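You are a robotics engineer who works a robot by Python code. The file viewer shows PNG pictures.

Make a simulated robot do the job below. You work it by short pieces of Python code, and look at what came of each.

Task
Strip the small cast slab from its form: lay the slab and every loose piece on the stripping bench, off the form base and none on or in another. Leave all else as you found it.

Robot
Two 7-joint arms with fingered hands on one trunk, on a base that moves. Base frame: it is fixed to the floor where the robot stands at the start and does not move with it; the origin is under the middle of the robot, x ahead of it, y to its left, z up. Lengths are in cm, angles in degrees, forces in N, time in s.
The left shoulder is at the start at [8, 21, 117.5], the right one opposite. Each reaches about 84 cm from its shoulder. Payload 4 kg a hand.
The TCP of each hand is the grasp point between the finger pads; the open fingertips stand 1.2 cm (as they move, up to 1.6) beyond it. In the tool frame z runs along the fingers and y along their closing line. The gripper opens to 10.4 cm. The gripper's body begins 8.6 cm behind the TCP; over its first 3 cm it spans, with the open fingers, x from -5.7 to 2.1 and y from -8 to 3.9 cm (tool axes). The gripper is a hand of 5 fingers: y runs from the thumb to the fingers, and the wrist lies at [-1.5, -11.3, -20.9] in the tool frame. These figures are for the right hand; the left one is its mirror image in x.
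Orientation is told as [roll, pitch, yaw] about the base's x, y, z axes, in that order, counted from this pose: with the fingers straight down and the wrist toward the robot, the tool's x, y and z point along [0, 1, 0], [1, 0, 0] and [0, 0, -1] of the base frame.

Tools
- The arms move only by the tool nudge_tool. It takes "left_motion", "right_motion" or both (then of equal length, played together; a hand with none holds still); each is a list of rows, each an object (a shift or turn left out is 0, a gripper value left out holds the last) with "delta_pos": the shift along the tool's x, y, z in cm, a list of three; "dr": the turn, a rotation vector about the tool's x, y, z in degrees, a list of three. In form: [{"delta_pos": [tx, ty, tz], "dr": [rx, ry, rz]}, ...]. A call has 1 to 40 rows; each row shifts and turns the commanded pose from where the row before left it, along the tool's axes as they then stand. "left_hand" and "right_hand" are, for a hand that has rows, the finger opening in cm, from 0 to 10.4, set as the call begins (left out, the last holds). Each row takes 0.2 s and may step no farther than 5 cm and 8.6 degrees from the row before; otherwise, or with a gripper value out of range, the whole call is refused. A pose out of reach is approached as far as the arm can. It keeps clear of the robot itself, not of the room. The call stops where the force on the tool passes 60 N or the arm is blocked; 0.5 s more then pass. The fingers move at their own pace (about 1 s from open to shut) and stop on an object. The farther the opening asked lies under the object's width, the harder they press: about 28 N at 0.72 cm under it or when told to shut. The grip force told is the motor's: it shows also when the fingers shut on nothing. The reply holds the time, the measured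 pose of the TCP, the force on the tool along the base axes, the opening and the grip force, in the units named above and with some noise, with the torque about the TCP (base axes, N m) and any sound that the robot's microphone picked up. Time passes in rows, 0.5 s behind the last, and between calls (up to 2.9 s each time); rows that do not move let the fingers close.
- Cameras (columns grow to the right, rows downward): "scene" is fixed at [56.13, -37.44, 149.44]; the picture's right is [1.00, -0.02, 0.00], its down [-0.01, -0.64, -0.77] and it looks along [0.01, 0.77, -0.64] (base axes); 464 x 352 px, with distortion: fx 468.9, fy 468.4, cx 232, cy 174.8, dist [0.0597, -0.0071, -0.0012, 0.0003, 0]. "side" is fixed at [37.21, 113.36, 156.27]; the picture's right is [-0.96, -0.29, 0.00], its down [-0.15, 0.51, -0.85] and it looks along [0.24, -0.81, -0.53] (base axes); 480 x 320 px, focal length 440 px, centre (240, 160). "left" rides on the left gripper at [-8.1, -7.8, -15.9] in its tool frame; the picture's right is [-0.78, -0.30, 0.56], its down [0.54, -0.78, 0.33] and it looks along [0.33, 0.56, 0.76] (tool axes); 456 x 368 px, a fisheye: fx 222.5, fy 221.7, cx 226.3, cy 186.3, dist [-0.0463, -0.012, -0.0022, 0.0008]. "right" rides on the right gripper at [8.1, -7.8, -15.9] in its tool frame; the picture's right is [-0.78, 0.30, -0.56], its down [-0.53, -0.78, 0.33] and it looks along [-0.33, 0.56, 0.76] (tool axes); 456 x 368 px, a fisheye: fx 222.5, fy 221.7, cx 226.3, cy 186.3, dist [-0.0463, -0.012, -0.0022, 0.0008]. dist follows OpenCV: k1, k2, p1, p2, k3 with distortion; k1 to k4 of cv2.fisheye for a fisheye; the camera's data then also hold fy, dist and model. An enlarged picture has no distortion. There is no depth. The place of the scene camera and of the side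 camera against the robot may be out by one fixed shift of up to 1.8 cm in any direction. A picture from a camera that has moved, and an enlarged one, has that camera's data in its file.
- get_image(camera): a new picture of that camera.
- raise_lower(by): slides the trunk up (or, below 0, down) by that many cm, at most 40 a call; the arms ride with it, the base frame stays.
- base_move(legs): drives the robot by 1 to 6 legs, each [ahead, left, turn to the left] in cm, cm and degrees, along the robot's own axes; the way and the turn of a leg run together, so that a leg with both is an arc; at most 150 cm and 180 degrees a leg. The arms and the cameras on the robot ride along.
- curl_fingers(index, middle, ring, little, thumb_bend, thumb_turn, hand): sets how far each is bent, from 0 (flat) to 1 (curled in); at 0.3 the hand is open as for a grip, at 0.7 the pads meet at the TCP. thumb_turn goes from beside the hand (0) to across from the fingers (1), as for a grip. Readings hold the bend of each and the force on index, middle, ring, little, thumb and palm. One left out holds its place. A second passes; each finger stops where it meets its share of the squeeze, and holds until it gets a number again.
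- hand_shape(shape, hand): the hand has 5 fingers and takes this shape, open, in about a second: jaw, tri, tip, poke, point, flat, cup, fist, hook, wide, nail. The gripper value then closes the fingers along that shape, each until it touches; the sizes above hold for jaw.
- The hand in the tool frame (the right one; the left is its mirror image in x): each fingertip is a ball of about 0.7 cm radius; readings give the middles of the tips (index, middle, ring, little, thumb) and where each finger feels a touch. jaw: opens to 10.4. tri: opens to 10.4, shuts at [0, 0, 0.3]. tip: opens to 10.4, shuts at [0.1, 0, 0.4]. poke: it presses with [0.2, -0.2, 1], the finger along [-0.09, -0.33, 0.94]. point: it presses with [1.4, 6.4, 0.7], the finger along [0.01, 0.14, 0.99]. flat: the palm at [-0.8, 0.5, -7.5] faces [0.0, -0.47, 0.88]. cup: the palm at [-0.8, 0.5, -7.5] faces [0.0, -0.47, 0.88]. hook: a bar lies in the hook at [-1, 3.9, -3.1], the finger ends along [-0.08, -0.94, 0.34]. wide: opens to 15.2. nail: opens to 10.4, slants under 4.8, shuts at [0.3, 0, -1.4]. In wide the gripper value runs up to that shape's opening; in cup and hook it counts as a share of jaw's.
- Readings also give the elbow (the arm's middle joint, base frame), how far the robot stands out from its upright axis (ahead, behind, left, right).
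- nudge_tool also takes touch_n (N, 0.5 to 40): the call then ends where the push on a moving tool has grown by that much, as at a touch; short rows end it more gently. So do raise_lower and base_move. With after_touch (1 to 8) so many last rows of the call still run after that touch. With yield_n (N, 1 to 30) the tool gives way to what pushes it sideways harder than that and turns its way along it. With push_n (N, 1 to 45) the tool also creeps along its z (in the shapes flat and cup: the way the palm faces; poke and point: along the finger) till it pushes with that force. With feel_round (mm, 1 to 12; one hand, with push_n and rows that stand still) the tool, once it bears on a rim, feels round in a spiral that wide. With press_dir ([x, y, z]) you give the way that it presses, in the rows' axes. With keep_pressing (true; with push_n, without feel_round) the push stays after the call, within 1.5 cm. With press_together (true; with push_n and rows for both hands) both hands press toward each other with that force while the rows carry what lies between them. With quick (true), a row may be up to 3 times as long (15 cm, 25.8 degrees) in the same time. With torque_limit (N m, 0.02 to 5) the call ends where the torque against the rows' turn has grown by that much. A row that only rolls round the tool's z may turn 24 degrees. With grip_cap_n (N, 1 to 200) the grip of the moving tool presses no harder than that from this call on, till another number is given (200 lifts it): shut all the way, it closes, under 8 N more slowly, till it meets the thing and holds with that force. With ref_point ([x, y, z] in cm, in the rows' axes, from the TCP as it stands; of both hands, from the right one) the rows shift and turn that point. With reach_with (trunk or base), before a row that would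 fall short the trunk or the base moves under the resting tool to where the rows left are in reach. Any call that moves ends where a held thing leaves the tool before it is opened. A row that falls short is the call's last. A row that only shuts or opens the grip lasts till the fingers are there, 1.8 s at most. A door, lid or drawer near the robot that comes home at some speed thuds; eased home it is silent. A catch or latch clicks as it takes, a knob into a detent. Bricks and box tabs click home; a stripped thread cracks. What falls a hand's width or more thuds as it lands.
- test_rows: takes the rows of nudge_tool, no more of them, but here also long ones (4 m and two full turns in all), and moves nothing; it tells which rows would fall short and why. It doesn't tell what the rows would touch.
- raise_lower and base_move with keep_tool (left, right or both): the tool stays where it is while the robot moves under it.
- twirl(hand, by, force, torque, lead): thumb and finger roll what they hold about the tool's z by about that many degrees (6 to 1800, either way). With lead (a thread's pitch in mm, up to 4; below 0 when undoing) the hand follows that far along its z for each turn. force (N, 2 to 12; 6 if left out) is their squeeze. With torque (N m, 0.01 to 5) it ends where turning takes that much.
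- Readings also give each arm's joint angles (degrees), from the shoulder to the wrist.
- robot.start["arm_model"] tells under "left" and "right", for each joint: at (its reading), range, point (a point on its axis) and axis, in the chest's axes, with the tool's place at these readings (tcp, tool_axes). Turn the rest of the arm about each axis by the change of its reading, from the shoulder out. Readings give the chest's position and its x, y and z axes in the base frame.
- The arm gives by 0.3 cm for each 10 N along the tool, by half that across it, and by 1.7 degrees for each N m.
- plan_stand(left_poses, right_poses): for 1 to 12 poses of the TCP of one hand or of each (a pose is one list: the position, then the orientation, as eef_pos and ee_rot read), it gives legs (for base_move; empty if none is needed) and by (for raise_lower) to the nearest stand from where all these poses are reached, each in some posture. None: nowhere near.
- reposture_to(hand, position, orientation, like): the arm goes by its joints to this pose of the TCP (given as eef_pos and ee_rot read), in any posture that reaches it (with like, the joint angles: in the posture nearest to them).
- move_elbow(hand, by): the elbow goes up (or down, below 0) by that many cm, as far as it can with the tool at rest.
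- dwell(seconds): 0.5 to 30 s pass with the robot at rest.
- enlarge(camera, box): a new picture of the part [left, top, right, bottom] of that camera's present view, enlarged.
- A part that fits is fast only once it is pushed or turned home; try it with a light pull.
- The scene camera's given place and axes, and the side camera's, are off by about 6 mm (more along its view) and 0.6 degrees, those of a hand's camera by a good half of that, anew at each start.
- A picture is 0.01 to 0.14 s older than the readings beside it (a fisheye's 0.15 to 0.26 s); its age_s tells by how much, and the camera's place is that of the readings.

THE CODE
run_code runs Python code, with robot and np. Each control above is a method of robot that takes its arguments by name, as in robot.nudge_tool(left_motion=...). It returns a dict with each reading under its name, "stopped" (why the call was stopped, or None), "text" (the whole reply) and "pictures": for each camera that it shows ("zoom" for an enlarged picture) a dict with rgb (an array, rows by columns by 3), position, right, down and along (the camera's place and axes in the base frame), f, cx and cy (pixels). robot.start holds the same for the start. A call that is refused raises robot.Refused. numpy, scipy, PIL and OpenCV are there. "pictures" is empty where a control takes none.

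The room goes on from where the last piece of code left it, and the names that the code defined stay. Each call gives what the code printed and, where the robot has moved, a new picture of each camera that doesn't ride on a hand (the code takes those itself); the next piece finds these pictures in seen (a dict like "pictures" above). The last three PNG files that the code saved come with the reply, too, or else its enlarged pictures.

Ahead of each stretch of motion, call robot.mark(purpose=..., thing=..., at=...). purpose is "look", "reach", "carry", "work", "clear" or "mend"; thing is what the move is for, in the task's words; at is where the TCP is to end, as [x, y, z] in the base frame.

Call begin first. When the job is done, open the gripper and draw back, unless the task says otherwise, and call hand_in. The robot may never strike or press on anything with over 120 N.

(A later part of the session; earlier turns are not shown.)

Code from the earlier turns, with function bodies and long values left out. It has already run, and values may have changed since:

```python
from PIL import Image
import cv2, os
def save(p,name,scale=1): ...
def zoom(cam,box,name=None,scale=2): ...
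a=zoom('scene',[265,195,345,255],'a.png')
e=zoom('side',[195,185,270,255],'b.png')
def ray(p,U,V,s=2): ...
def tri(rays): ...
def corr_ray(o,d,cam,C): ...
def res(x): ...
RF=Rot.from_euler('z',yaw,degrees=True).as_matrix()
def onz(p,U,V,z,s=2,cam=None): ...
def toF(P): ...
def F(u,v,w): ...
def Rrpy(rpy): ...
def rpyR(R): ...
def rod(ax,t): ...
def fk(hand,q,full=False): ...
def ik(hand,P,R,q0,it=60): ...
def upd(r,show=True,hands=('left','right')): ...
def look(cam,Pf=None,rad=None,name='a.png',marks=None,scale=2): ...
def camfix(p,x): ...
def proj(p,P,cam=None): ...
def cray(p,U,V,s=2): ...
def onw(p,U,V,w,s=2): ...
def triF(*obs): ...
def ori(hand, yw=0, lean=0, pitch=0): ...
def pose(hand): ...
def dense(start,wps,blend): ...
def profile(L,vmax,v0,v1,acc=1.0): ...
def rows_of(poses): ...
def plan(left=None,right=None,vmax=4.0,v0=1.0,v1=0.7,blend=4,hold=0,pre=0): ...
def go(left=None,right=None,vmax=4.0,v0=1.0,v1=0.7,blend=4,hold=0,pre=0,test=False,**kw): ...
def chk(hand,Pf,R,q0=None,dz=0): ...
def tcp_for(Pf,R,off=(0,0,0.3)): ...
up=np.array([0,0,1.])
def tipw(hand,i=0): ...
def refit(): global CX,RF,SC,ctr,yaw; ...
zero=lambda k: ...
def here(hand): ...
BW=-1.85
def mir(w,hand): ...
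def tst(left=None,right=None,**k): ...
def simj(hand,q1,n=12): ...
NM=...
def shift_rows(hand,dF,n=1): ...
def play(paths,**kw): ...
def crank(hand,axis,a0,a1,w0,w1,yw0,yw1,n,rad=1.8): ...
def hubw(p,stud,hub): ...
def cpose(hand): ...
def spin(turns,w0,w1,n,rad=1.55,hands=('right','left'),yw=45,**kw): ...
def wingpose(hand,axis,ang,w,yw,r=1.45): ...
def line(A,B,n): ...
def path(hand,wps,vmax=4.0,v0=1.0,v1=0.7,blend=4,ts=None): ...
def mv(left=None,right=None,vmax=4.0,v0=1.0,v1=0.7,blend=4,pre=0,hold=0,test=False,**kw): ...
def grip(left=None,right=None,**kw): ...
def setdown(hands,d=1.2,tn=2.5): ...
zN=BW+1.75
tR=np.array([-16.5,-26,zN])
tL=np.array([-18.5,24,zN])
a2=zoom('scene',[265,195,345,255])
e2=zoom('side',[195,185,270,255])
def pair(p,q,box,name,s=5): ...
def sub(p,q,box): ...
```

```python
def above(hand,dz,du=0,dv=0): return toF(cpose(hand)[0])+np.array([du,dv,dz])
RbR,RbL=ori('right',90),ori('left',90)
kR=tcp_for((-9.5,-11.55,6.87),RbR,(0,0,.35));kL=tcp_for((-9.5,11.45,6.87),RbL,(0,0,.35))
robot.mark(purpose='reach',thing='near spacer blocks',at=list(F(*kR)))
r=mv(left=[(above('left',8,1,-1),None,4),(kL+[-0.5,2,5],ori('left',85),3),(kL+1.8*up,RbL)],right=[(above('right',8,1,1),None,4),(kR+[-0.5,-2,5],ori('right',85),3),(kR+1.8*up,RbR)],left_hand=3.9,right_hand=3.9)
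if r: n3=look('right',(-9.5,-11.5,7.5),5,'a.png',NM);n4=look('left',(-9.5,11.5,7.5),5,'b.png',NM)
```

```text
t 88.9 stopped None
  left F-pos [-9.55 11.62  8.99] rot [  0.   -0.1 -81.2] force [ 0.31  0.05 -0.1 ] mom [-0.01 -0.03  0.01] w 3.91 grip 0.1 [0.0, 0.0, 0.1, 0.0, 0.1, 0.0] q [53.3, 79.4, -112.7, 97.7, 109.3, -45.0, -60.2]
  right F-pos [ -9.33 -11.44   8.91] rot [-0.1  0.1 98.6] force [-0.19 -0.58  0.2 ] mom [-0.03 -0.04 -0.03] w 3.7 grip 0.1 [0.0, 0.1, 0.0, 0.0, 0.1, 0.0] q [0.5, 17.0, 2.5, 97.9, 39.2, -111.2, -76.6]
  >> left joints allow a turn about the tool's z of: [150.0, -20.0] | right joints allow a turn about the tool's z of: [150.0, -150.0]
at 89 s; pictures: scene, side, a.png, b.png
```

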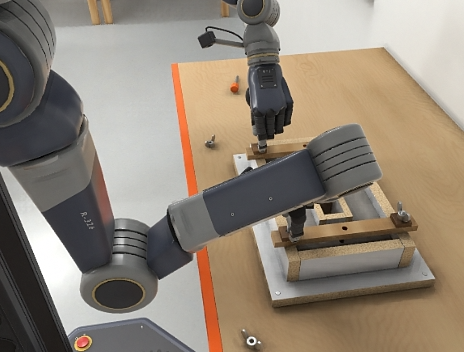

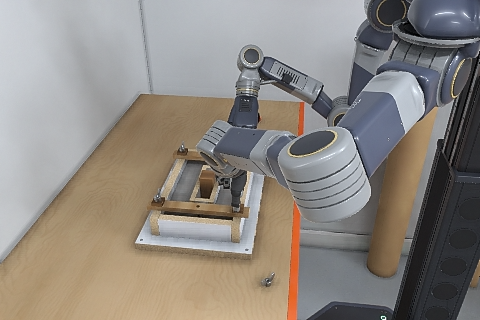

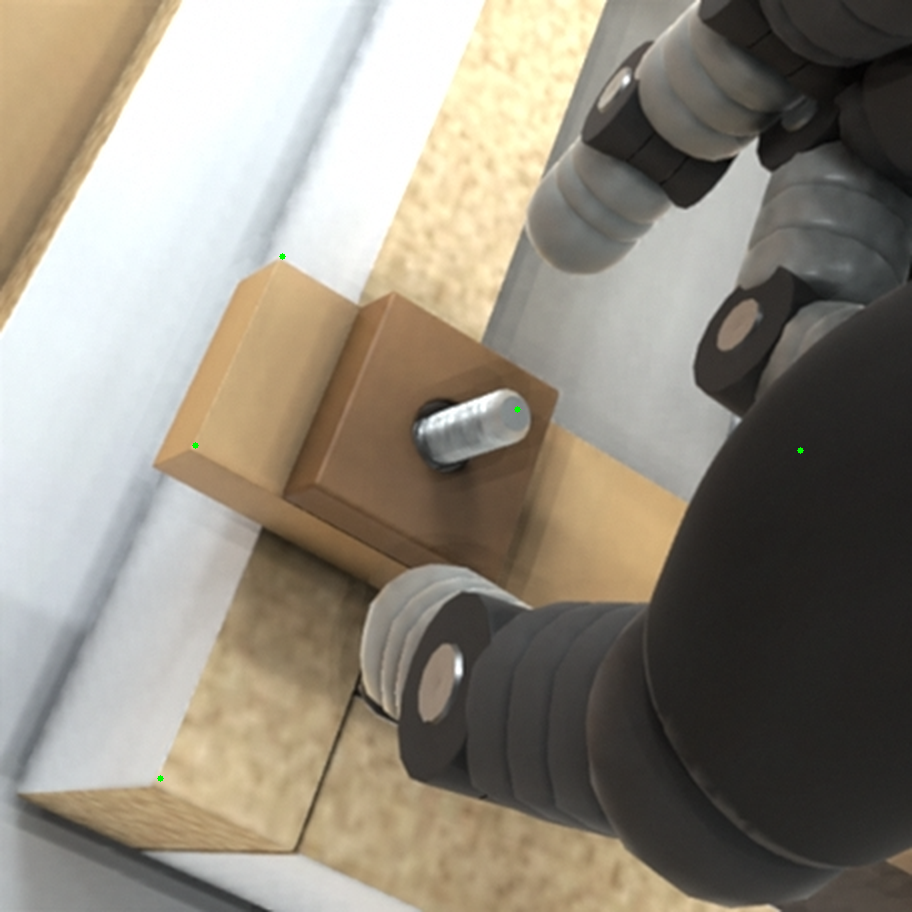

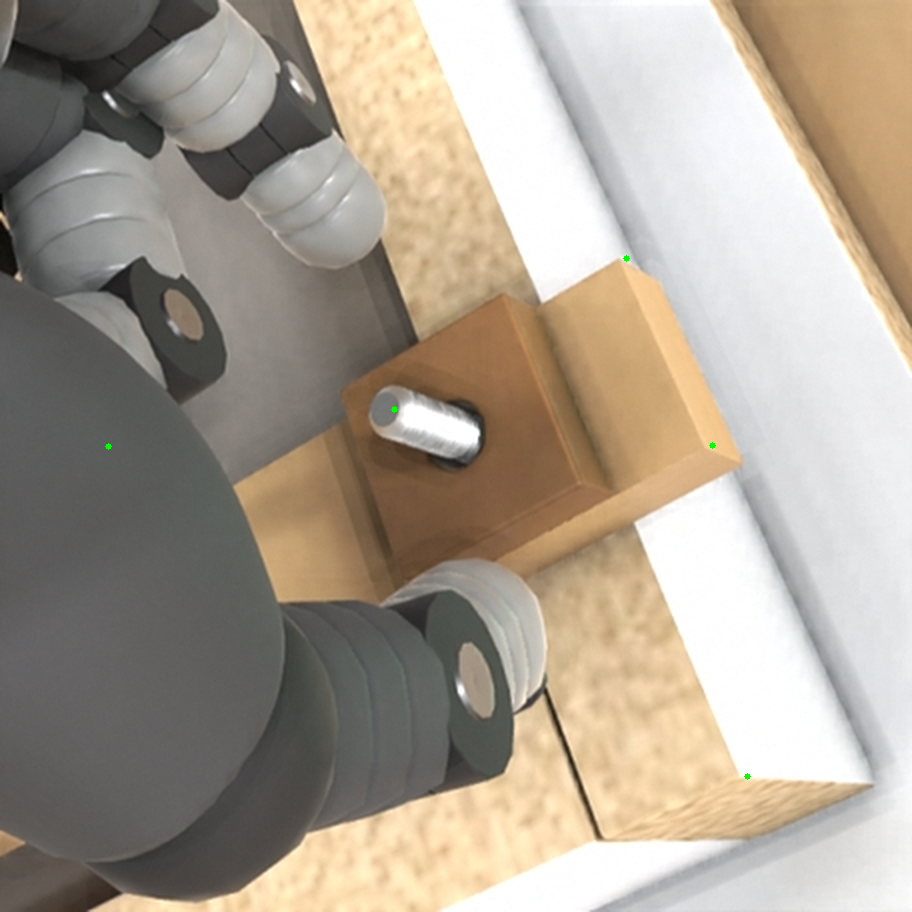

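```python
kR=tcp_for((-9.5,-11.57,6.82),RbR,(0,0,.35));kL=tcp_for((-9.45,11.48,6.82),RbL,(0,0,.35))
r=mv([(kL,RbL)],[(kR,RbR)],vmax=0.8,v0=.8,v1=.5)
r=grip(0.0,0.0,grip_cap_n=10);print(r['right_fingertips'],r['left_fingertips'])
if min(r['left_finger_force'],r['right_finger_force'])>5 and min(r['left_width'],r['right_width'])>1.5:
    robot.mark(purpose='work',thing='near spacer blocks',at=list(F(*above('right',3.3))))
    r=mv([(above('left',3.3),)],[(above('right',3.3),)],vmax=0.5,v0=.3,v1=.5,touch_n=4)
n3=look('right',(-9.5,-11.5,8.5),5,'a.png',NM);n4=look('left',(-9.5,11.5,8.5),5,'b.png',NM);s13=look('side',(-9.5,11.5,9),6,'c.png',NM)
```

```text
t 89.8 stopped None
  left F-pos [-9.42 11.34  7.23] rot [  0.   -0.1 -81.2] force [-0.52 -0.12  1.  ] mom [ 0.02  0.03 -0.02] w 3.91 grip 0.1 [0.1, 0.1, 0.0, 0.0, 0.1, 0.0] q [52.6, 76.7, -113.9, 95.5, 107.9, -44.1, -61.5]
  right F-pos [ -9.61 -11.5    7.23] rot [ 0.   0.1 98.5] force [-0.08 -0.49  0.3 ] mom [ 0.    0.03 -0.01] w 3.7 grip 0.1 [0.0, 0.0, 0.1, 0.0, 0.0, 0.0] q [0.7, 14.9, 2.4, 96.6, 38.6, -108.5, -78.8]
  >> left joints allow a turn about the tool's z of: [150.0, -20.0] | right joints allow a turn about the tool's z of: [150.0, -150.0]
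t 92.2 stopped None
  left F-pos [-9.42 11.32  7.12] rot [  0.2  -0.1 -81.1] force [0.62 2.03 0.2 ] mom [0.01 0.04 0.  ] w 2.39 grip 9.5 [7.3, 0.0, 0.0, 0.0, 9.1, 0.0] q [52.4, 76.7, -113.8, 95.4, 107.8, -44.1, -61.4]
  right F-pos [ -9.59 -11.47   7.26] rot [-0.1  0.1 98.5] force [-0.25  0.34 -0.7 ] mom [-0.01  0.   -0.01] w 1.86 grip 10.6 [9.5, 0.0, 0.1, 0.0, 9.6, 0.0] q [0.7, 14.9, 2.4, 96.6, 38.6, -108.5, -78.8]
  >> left joints allow a turn about the tool's z of: [150.0, -20.0] | right joints allow a turn about the tool's z of: [150.0, -150.0]
[[0.05, 1.65, 0.37], [-0.78, -0.26, -5.87], [-2.51, -0.57, -6.45], [-3.75, -0.58, -7.02], [-0.01, -1.83, 0.28]] [[-0.09, 1.9, 0.39], [0.85, -0.16, -5.74], [2.6, -0.49, -6.49], [3.58, -0.74, -6.94], [0.0, -1.82, 0.39]]
t 94.1 stopped None
  left F-pos [-9.34 11.19 10.5 ] rot [  0.2   0.  -81.2] force [ 0.28 -0.14 -0.1 ] mom [ 0.03 -0.02 -0.02] w 2.42 grip 10.0 [8.6, 0.1, 0.0, 0.0, 8.6, 0.2] q [53.0, 82.2, -110.6, 99.4, 110.9, -46.1, -58.3]
  right F-pos [ -9.62 -11.63  10.53] rot [-0.1  0.1 98.5] force [0.09 0.59 1.  ] mom [0.01 0.02 0.  ] w 1.86 grip 10.0 [9.6, 0.1, 0.0, 0.0, 9.5, 0.1] q [0.7, 18.8, 2.7, 100.5, 40.3, -114.6, -73.8]
  >> left joints allow a turn about the tool's z of: [150.0, -20.0] | right joints allow a turn about the tool's z of: [140.0, -150.0]
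at 94 s; pictures: scene, side, a.png, b.png, c.png
```

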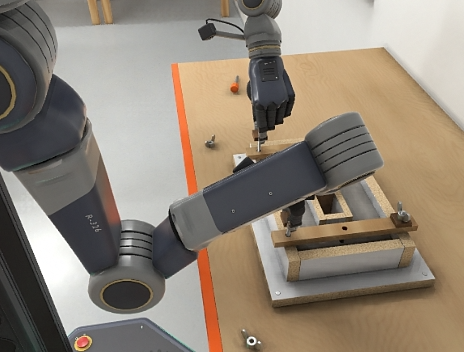

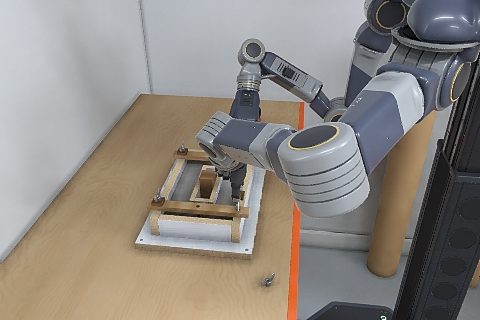

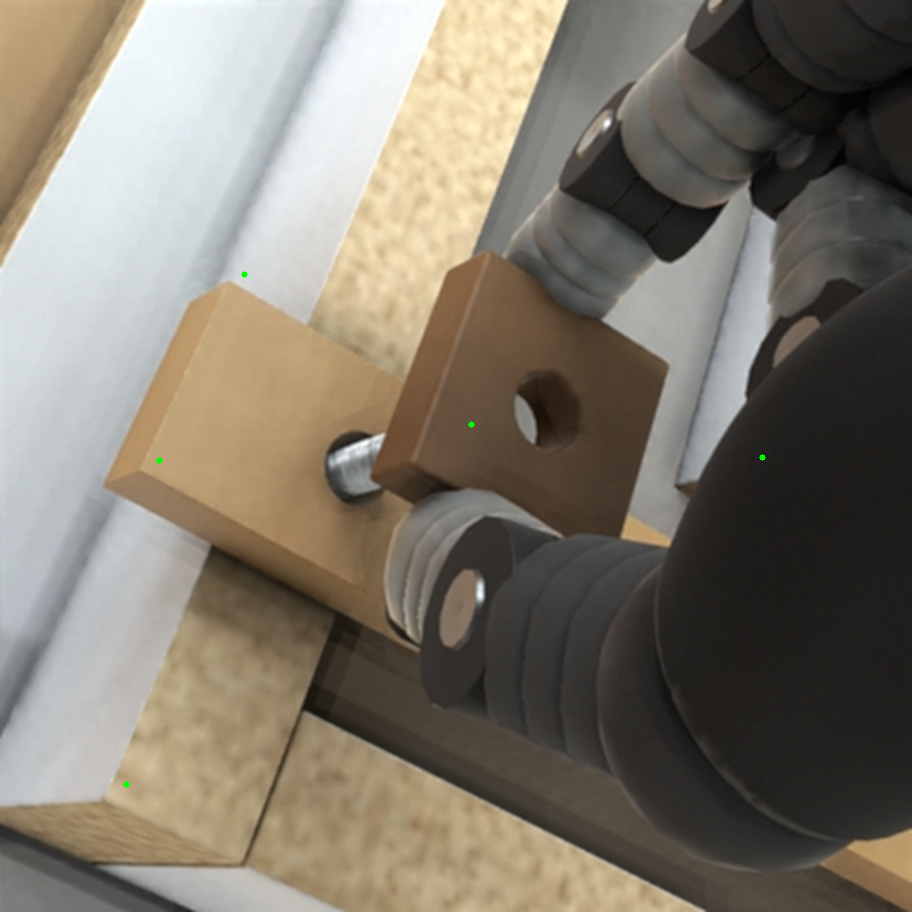

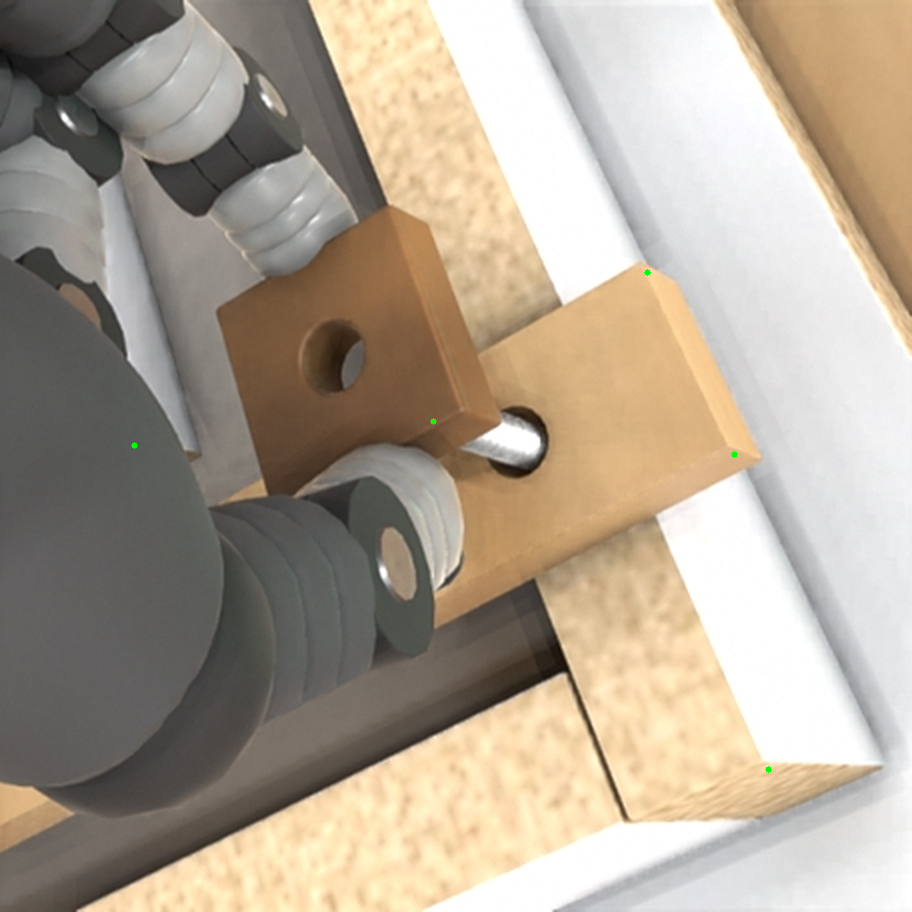

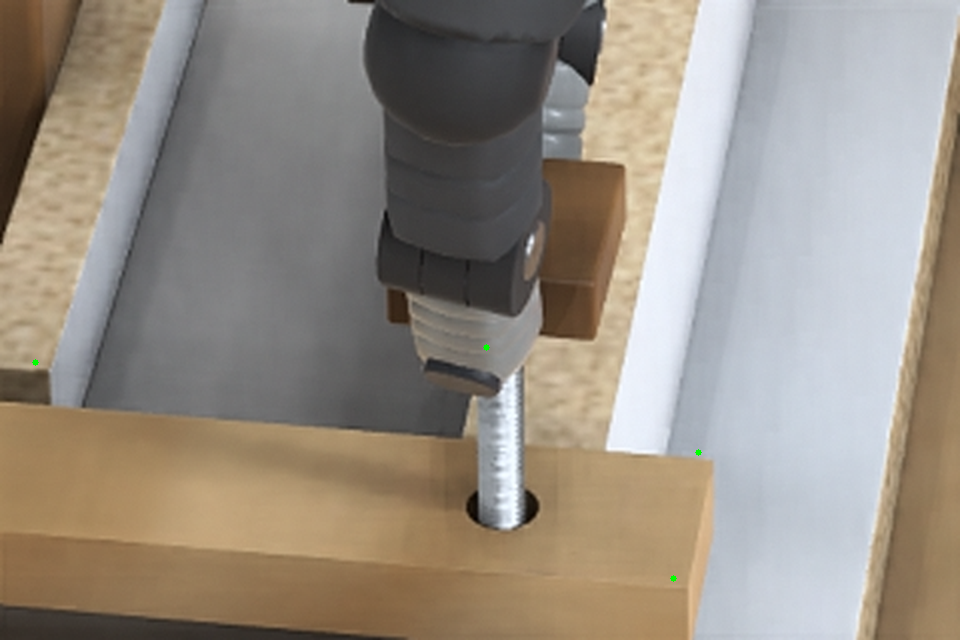

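```python
zB=BW+1.3
tR=np.array([-10,-25,zB]);tL=np.array([-10,25,zB])
robot.mark(purpose='carry',thing='near spacer blocks',at=list(F(*tR)))
r=mv(left=[((-9.7,24,11),ori('left',55),6),(tL+0.4*up,ori('left',45))],right=[((-9.7,-24,11),ori('right',55),6),(tR+0.4*up,ori('right',45))],v1=0.5)
if r:
    r=setdown(['left','right'],0.5,2.0)
    robot.mark(purpose='clear',thing='near spacer blocks',at=list(F(*(tR+3*up))))
    r=grip(4.2,4.2)
    n3=look('right',tR,7,'a.png');n4=look('left',tL,7,'b.png')
```

```text
t 96.7 stopped None
  left F-pos [-10.21  25.07   0.16] rot [  0.    0.5 -36.2] force [ 0.65 -0.4   0.1 ] mom [-0.02  0.03  0.04] w 2.42 grip 9.9 [8.6, 0.1, 0.0, 0.0, 8.5, 0.0] q [76.4, 75.9, -131.1, 97.7, 86.7, -18.2, -28.6]
  right F-pos [ -9.9  -25.01  -0.43] rot [-0.1 -0.2 53.8] force [-0.5  -0.63 -0.3 ] mom [ 0.02 -0.02 -0.02] w 1.86 grip 9.8 [9.4, 0.1, 0.2, 0.0, 9.4, 0.0] q [12.8, -0.1, 15.0, 97.9, 35.2, -85.6, -71.3]
  >> left joints allow a turn about the tool's z of: [0.0, 0.0] | right joints allow a turn about the tool's z of: [150.0, -170.0]
t 98.0 stopped stopped in row 2 (right hand): the force on the tool changed by as much as was asked; the commanded pose now lies on the row's line, as far along as the tool got
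  left F-pos [-10.14  25.11  -0.48] rot [  0.    0.4 -36.3] force [-0.05  0.31  0.  ] mom [-0.01  0.01 -0.03] w 2.42 grip 10.1 [8.5, 0.0, 0.0, 0.1, 8.7, 0.0] q [76.4, 75.0, -131.4, 96.9, 86.6, -17.9, -29.1]
  right F-pos [ -9.74 -24.96  -0.68] rot [-0.1 -0.2 53.8] force [0.37 0.45 1.5 ] mom [ 0.03 -0.01 -0.02] w 1.85 grip 10.3 [11.0, 0.0, 0.1, 0.1, 9.6, 0.0] q [12.8, -0.4, 14.9, 97.5, 35.4, -85.1, -71.6]
  >> left joints allow a turn about the tool's z of: [0.0, 0.0] | right joints allow a turn about the tool's z of: [150.0, -170.0] | stopped in row 2 (right hand): the force on the tool changed by as much as was asked; the commanded pose now lies on the row's line, as far along as the tool got
t 99.5 stopped None
  left F-pos [-10.14  25.11  -0.47] rot [  0.    0.4 -36.3] force [-1.25 -0.92  0.3 ] mom [-0.02 -0.03  0.  ] w 4.33 grip 0.2 [0.1, 0.0, 0.0, 0.1, 0.1, 0.1] q [76.4, 75.1, -131.4, 96.9, 86.5, -17.9, -29.1]
  right F-pos [ -9.73 -24.96  -0.71] rot [-0.1 -0.2 53.8] force [ 0.1  -0.02 -0.1 ] mom [ 0.01 -0.01  0.  ] w 4.25 grip 0.0 [0.5, 0.0, 0.0, 0.1, 0.0, 0.0] q [12.8, -0.4, 14.9, 97.4, 35.3, -85.0, -71.6]
  >> left joints allow a turn about the tool's z of: [0.0, 0.0] | right joints allow a turn about the tool's z of: [150.0, -170.0]
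at 99 s; pictures: scene, side, a.png, b.png
```

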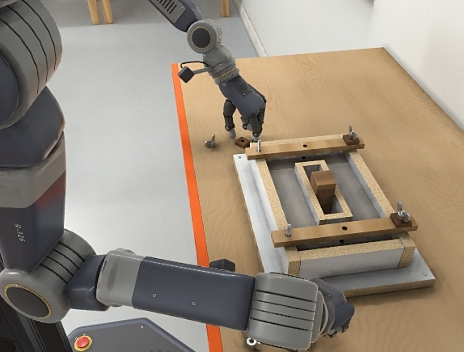

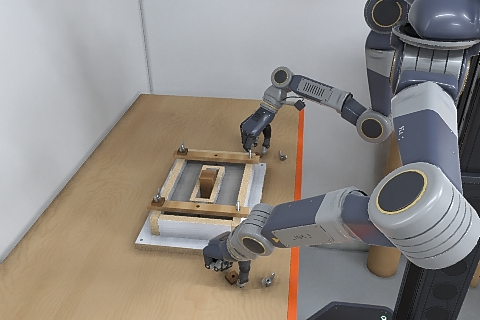

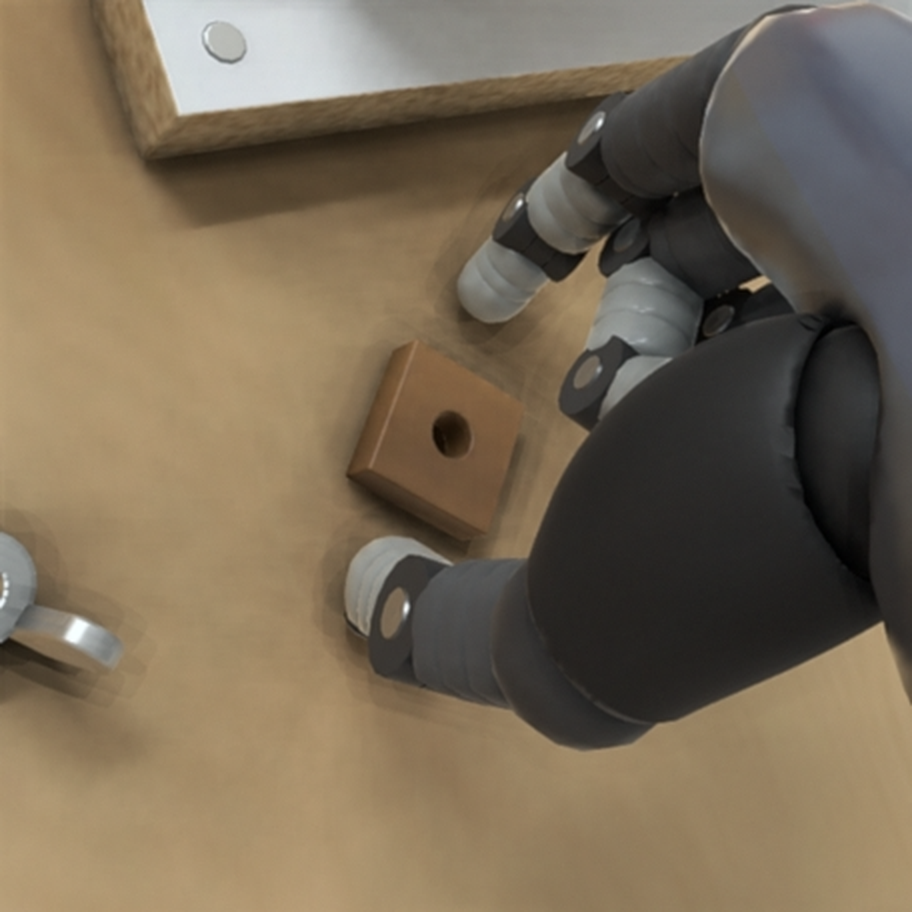

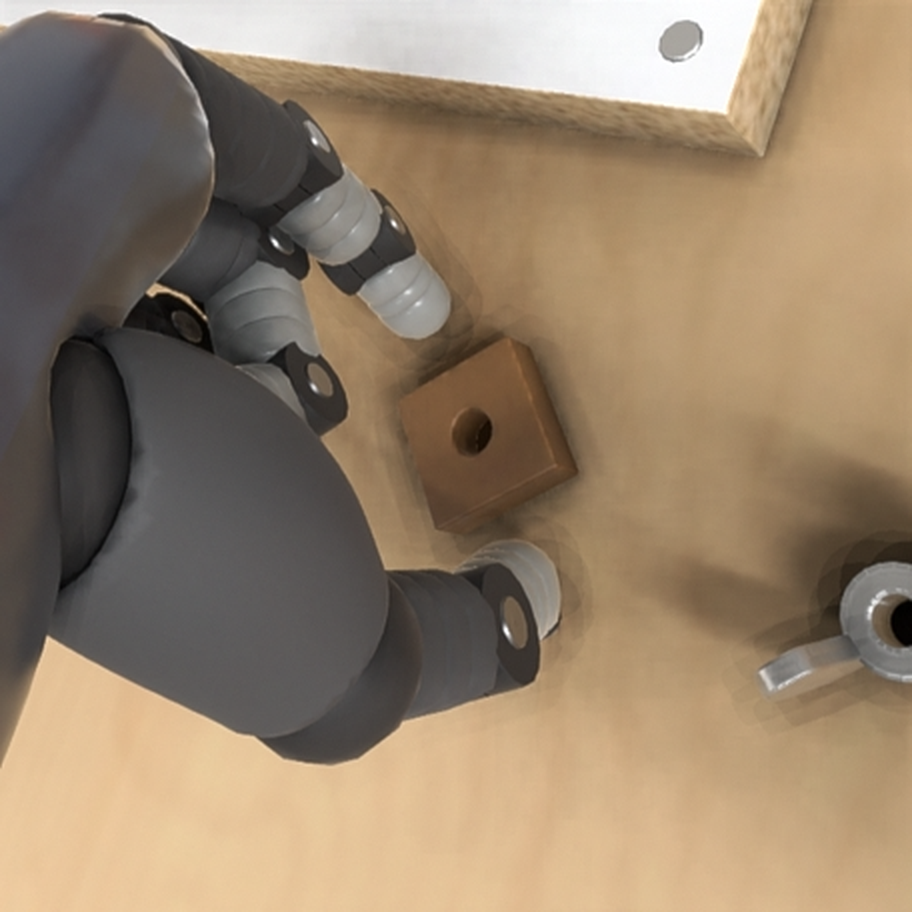

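```python
RnR,RnL=ori('right',38,0),ori('left',138,22)
nR=tcp_for((9.5,-11.52,8.55),RnR,(0,0,.35));nL=tcp_for((9.5,11.52,8.55),RnL,(0,0,.35))
zR=RF.T@RnR[:,2];zL=RF.T@RnL[:,2]
wl=[(above('left',9,2,0),ori('left',55),5),(nL-5*zL+[-1,2,0],ori('left',128,20),3),(nL-2.2*zL,RnL)];wr=[(above('right',9,2,0),None,5),(nR-5*zR+[-1,-2,0],RnR,3),(nR-2.2*zR,RnR)]
print(chk('left',nL,RnL))
mv(wl,wr,test=True)
```

```text
(array([  15.05,   67.27,  -60.39,   26.13,   94.92,  -93.17, -140.04]), np.float64(1.0850680494812742e-05), np.float64(21.832500379161715), array([-15.86,  29.44,  32.05]))
TEST 18 every row is in reach
at 99 s; pictures: scene, side
```

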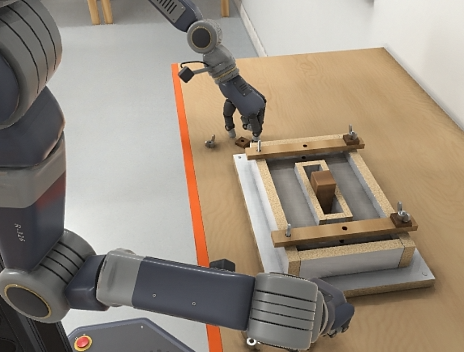

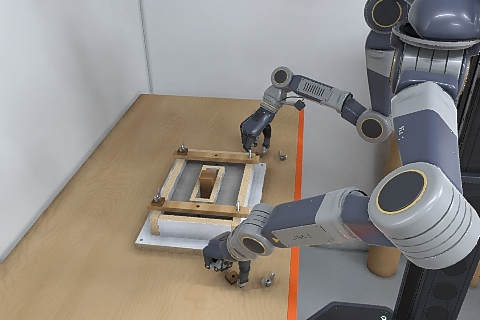

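```python
robot.mark(purpose='reach',thing='far wing nuts',at=list(F(*nR)))
r=mv(wl,wr,left_hand=3.3,right_hand=3.3)
print(toF(r['left_elbow']),toF(r['right_elbow']))
n3=look('right',(9.5,-11.5,8.5),5,'a.png',NM);n4=look('left',(9.5,11.5,8.5),5,'b.png',NM)
```

```text
t 103.5 stopped None
  left F-pos [ 8.77 12.03 10.85] rot [  22.4    0.1 -129.1] force [0.24 0.27 0.4 ] mom [-0.   -0.01  0.02] w 3.44 grip 0.0 [0.0, 0.1, 0.1, 0.0, 0.0, 0.0] q [22.3, 75.3, -89.9, 35.7, 123.2, -85.9, -137.8]
  right F-pos [  9.24 -11.53  11.12] rot [ 0.1  0.1 47. ] force [-0.48  0.18 -0.2 ] mom [0. 0. 0.] w 3.25 grip 0.1 [0.0, 0.0, 0.1, 0.1, 0.1, 0.1] q [-4.5, 35.0, 4.0, 77.9, 19.3, -82.4, -34.5]
  >> left joints allow a turn about the tool's z of: [50.0, -130.0] | right joints allow a turn about the tool's z of: [150.0, -90.0]
[-15.71  33.41  37.26] [-25.96 -20.12  18.54]
at 104 s; pictures: scene, side, a.png, b.png
```

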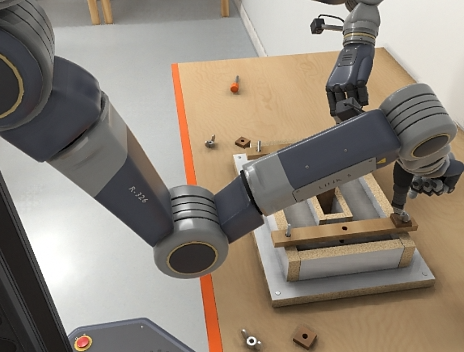

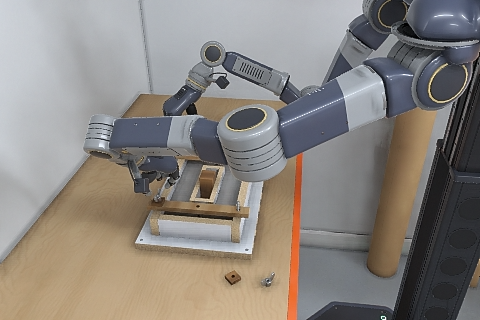

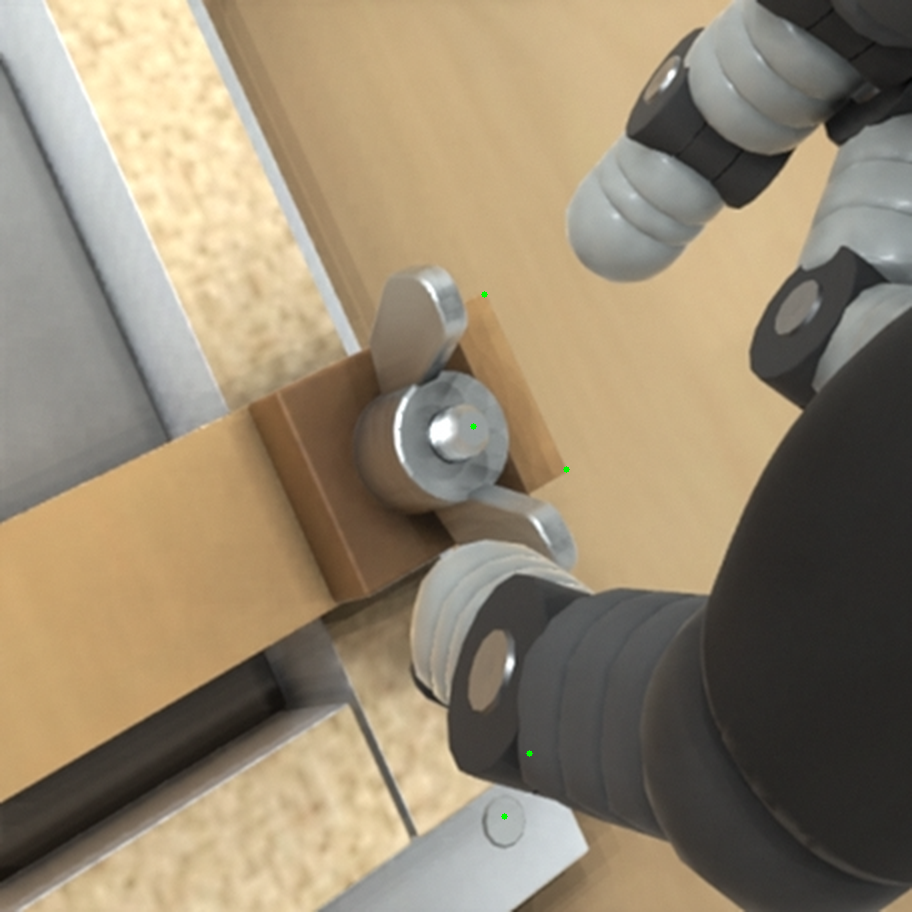

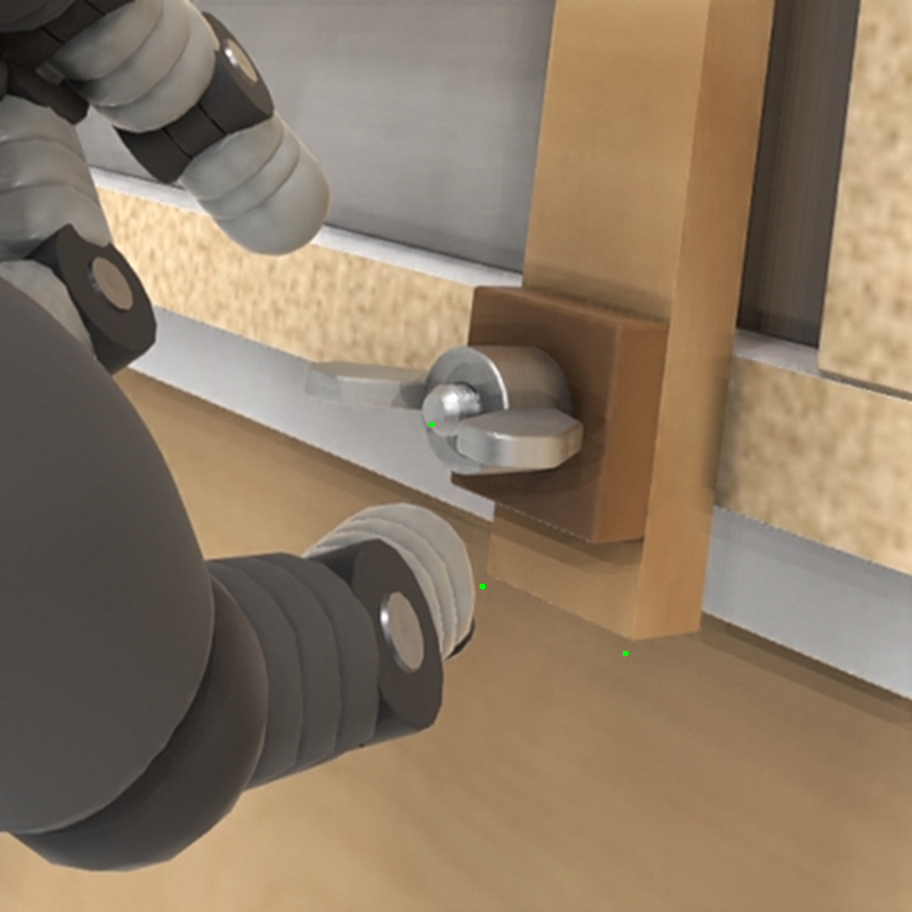

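```python
aR=onw(n3,468,431,8.62);aL=onw(n4,436,407,8.62);print(aR,aL)
aR=np.array([*(0.7*aR[:2]+0.3*np.array([9.5,-11.52])),8.55]);aL=np.array([*(0.6*aL[:2]+0.4*np.array([9.5,11.52])),8.55])
nR=tcp_for(aR,RnR,(0,0,.35));nL=tcp_for(aL,RnL,(0,0,.35))
r=mv([(nL,RnL)],[(nR,RnR)],vmax=0.7,v0=.7,v1=.5,touch_n=5,left_hand=1.7,right_hand=1.7)
if r and r['stopped'] is None:
    P={'right':[cpose('right')],'left':[cpose('left')]}
    for t in np.arange(1,12)/11:
        R=ori('right',38+t*67,t*10);P['right'].append((F(*tcp_for(aR,R,(0,0,.35))),R))
        R=ori('left',138-t*70,22-t*14);P['left'].append((F(*tcp_for(aL,R,(0,0,.35))),R))
    t=play(P,test=True);print(t)
    if 'every row' in t:
        robot.mark(purpose='work',thing='far wing nuts',at=list(F(*nR)))
        r=play(P,torque_limit=0.45);print(r['right_fingertips'],r['left_fingertips'])
n3=look('right',(9.5,-11.5,8.5),4,'a.png',NM);n4=look('left',(9.5,11.5,8.5),4,'b.png',NM);s13=look('side',(9.5,11.5,9),5,'c.png',NM)
```

```text
[  9.41 -11.55   8.62] [ 9.29 11.57  8.62]
t 105.6 stopped stopped in row 4 (left hand): the held thing left the tool; the commanded pose is now the measured one
  left F-pos [ 9.46 11.64  8.78] rot [  22.3    0.1 -129. ] force [ 0.27 -0.24 -0.7 ] mom [0.02 0.01 0.01] w 1.55 grip 0.0 [0.0, 0.1, 0.1, 0.0, 0.1, 0.0] q [19.0, 73.4, -89.1, 29.8, 122.5, -85.9, -140.9]
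  right F-pos [  9.44 -11.57   8.81] rot [ 0.1  0.1 46.4] force [ 0.52  0.12 -0.8 ] mom [ 0.01 -0.    0.01] w 1.57 grip 0.1 [0.1, 0.0, 0.0, 0.1, 0.0, 0.0] q [-4.6, 33.0, 4.0, 76.1, 19.3, -78.7, -35.3]
  >> left joints allow a turn about the tool's z of: [40.0, -130.0] | right joints allow a turn about the tool's z of: [150.0, -80.0] | stopped in row 4 (left hand): the held thing left the tool; the commanded pose is now the measured one
at 106 s; pictures: scene, side, a.png, b.png, c.png
```

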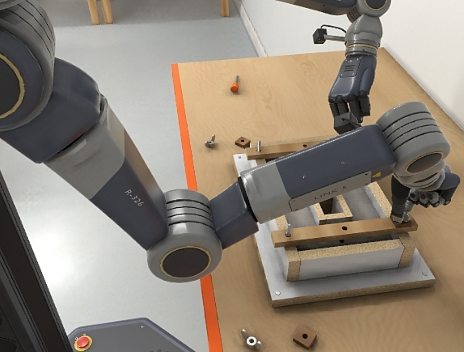

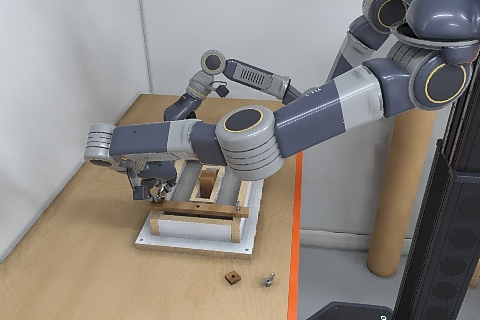

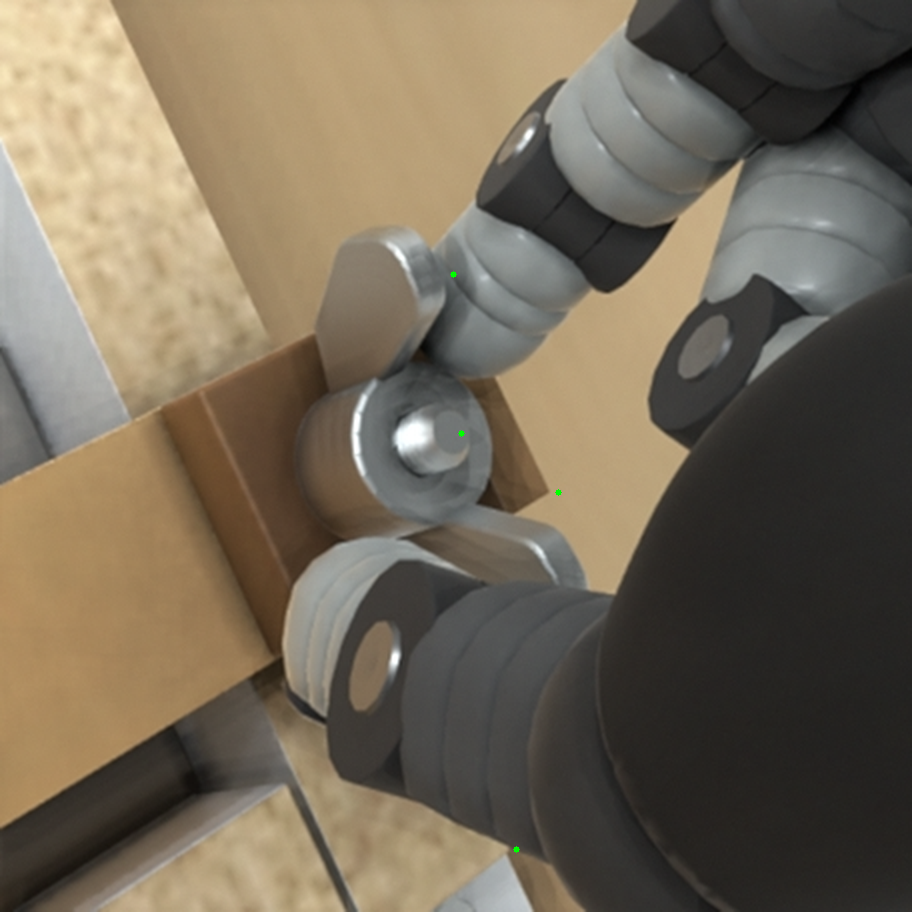

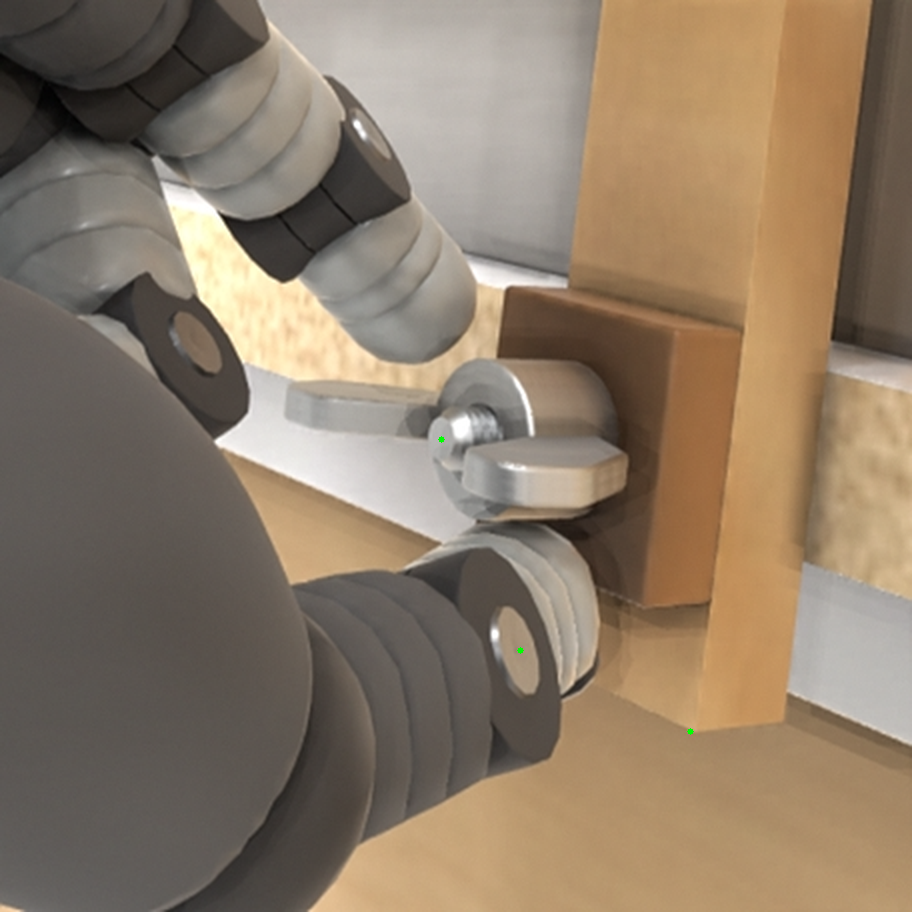

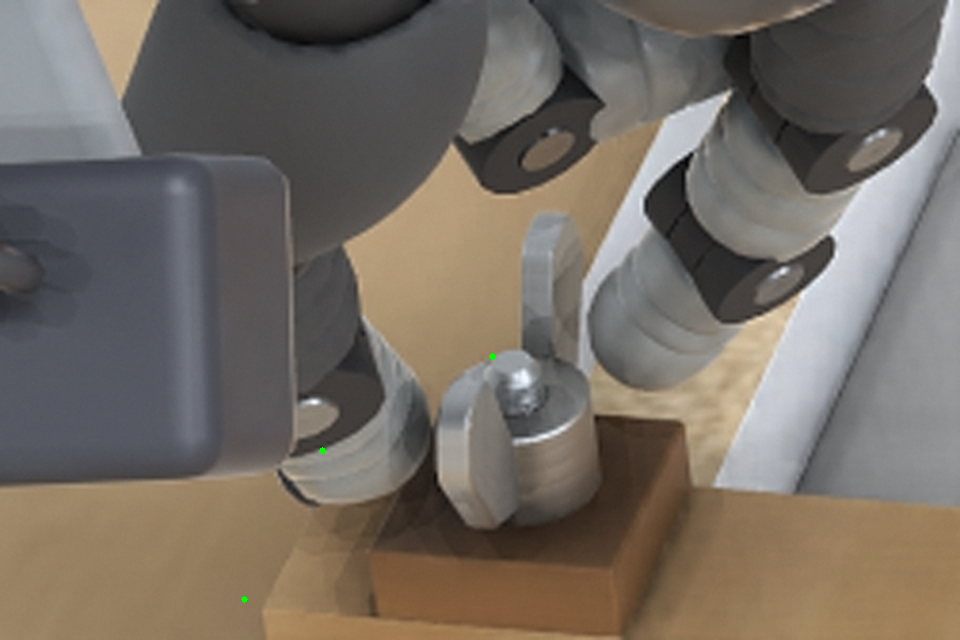

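```python
aR=np.array([9.42,-11.53,8.52]);aL=np.array([9.44,11.53,8.52])
P={'right':[cpose('right')],'left':[cpose('left')]}
for t in np.arange(1,12)/11:
    R=ori('right',38+t*67,t*10);P['right'].append((F(*tcp_for(aR,R,(0,0,.35))),R))
    R=ori('left',138-t*70,22-t*14);P['left'].append((F(*tcp_for(aL,R,(0,0,.35))),R))
t=play(P,test=True);print(t)
if 'every row' in t:
    robot.mark(purpose='work',thing='far wing nuts',at=list(F(*nR)))
    r=play(P,torque_limit=0.45,grip_cap_n=200);print(r['right_fingertips'],r['left_fingertips'])
n3=look('right',(9.5,-11.5,8.5),4,'a.png',NM);n4=look('left',(9.5,11.5,8.5),4,'b.png',NM);s13=look('side',(9.5,11.5,9),5,'c.png',NM)
```

```text
every row is in reach
t 106.3 stopped stopped in row 1 (left hand): the held thing left the tool; the commanded pose is now the measured one
  right F-pos [  9.4  -11.54   8.81] rot [ 0.1  0.1 46.5] force [ 0.54  0.22 -0.7 ] mom [-0.03  0.01  0.  ] w 1.45 grip 0.0 [0.1, 0.0, 0.1, 0.1, 0.0, 0.0] q [-4.6, 33.0, 4.0, 76.1, 19.3, -78.7, -35.2]
  left F-pos [ 9.48 11.62  8.83] rot [  22.3    0.  -129. ] force [-0.94 -0.16 -0.6 ] mom [ 0.02 -0.01 -0.01] w 1.58 grip 0.1 [0.0, 0.0, 0.0, 0.0, 0.1, 0.0] q [18.8, 73.4, -88.8, 29.5, 122.3, -86.1, -140.9]
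  >> left joints allow a turn about the tool's z of: [40.0, -130.0] | right joints allow a turn about the tool's z of: [150.0, -80.0] | stopped in row 1 (left hand): the held thing left the tool; the commanded pose is now the measured one
[[0.0, 1.61, 0.41], [-0.96, -0.42, -4.72], [-2.51, -0.72, -5.51], [-3.57, -0.82, -6.19], [-0.02, -1.78, 0.3]] [[0.07, 1.61, 0.37], [0.86, -0.36, -4.7], [2.53, -0.72, -5.53], [3.65, -0.75, -6.22], [-0.02, -1.67, 0.34]]
at 106 s; pictures: scene, side, a.png, b.png, c.png
```

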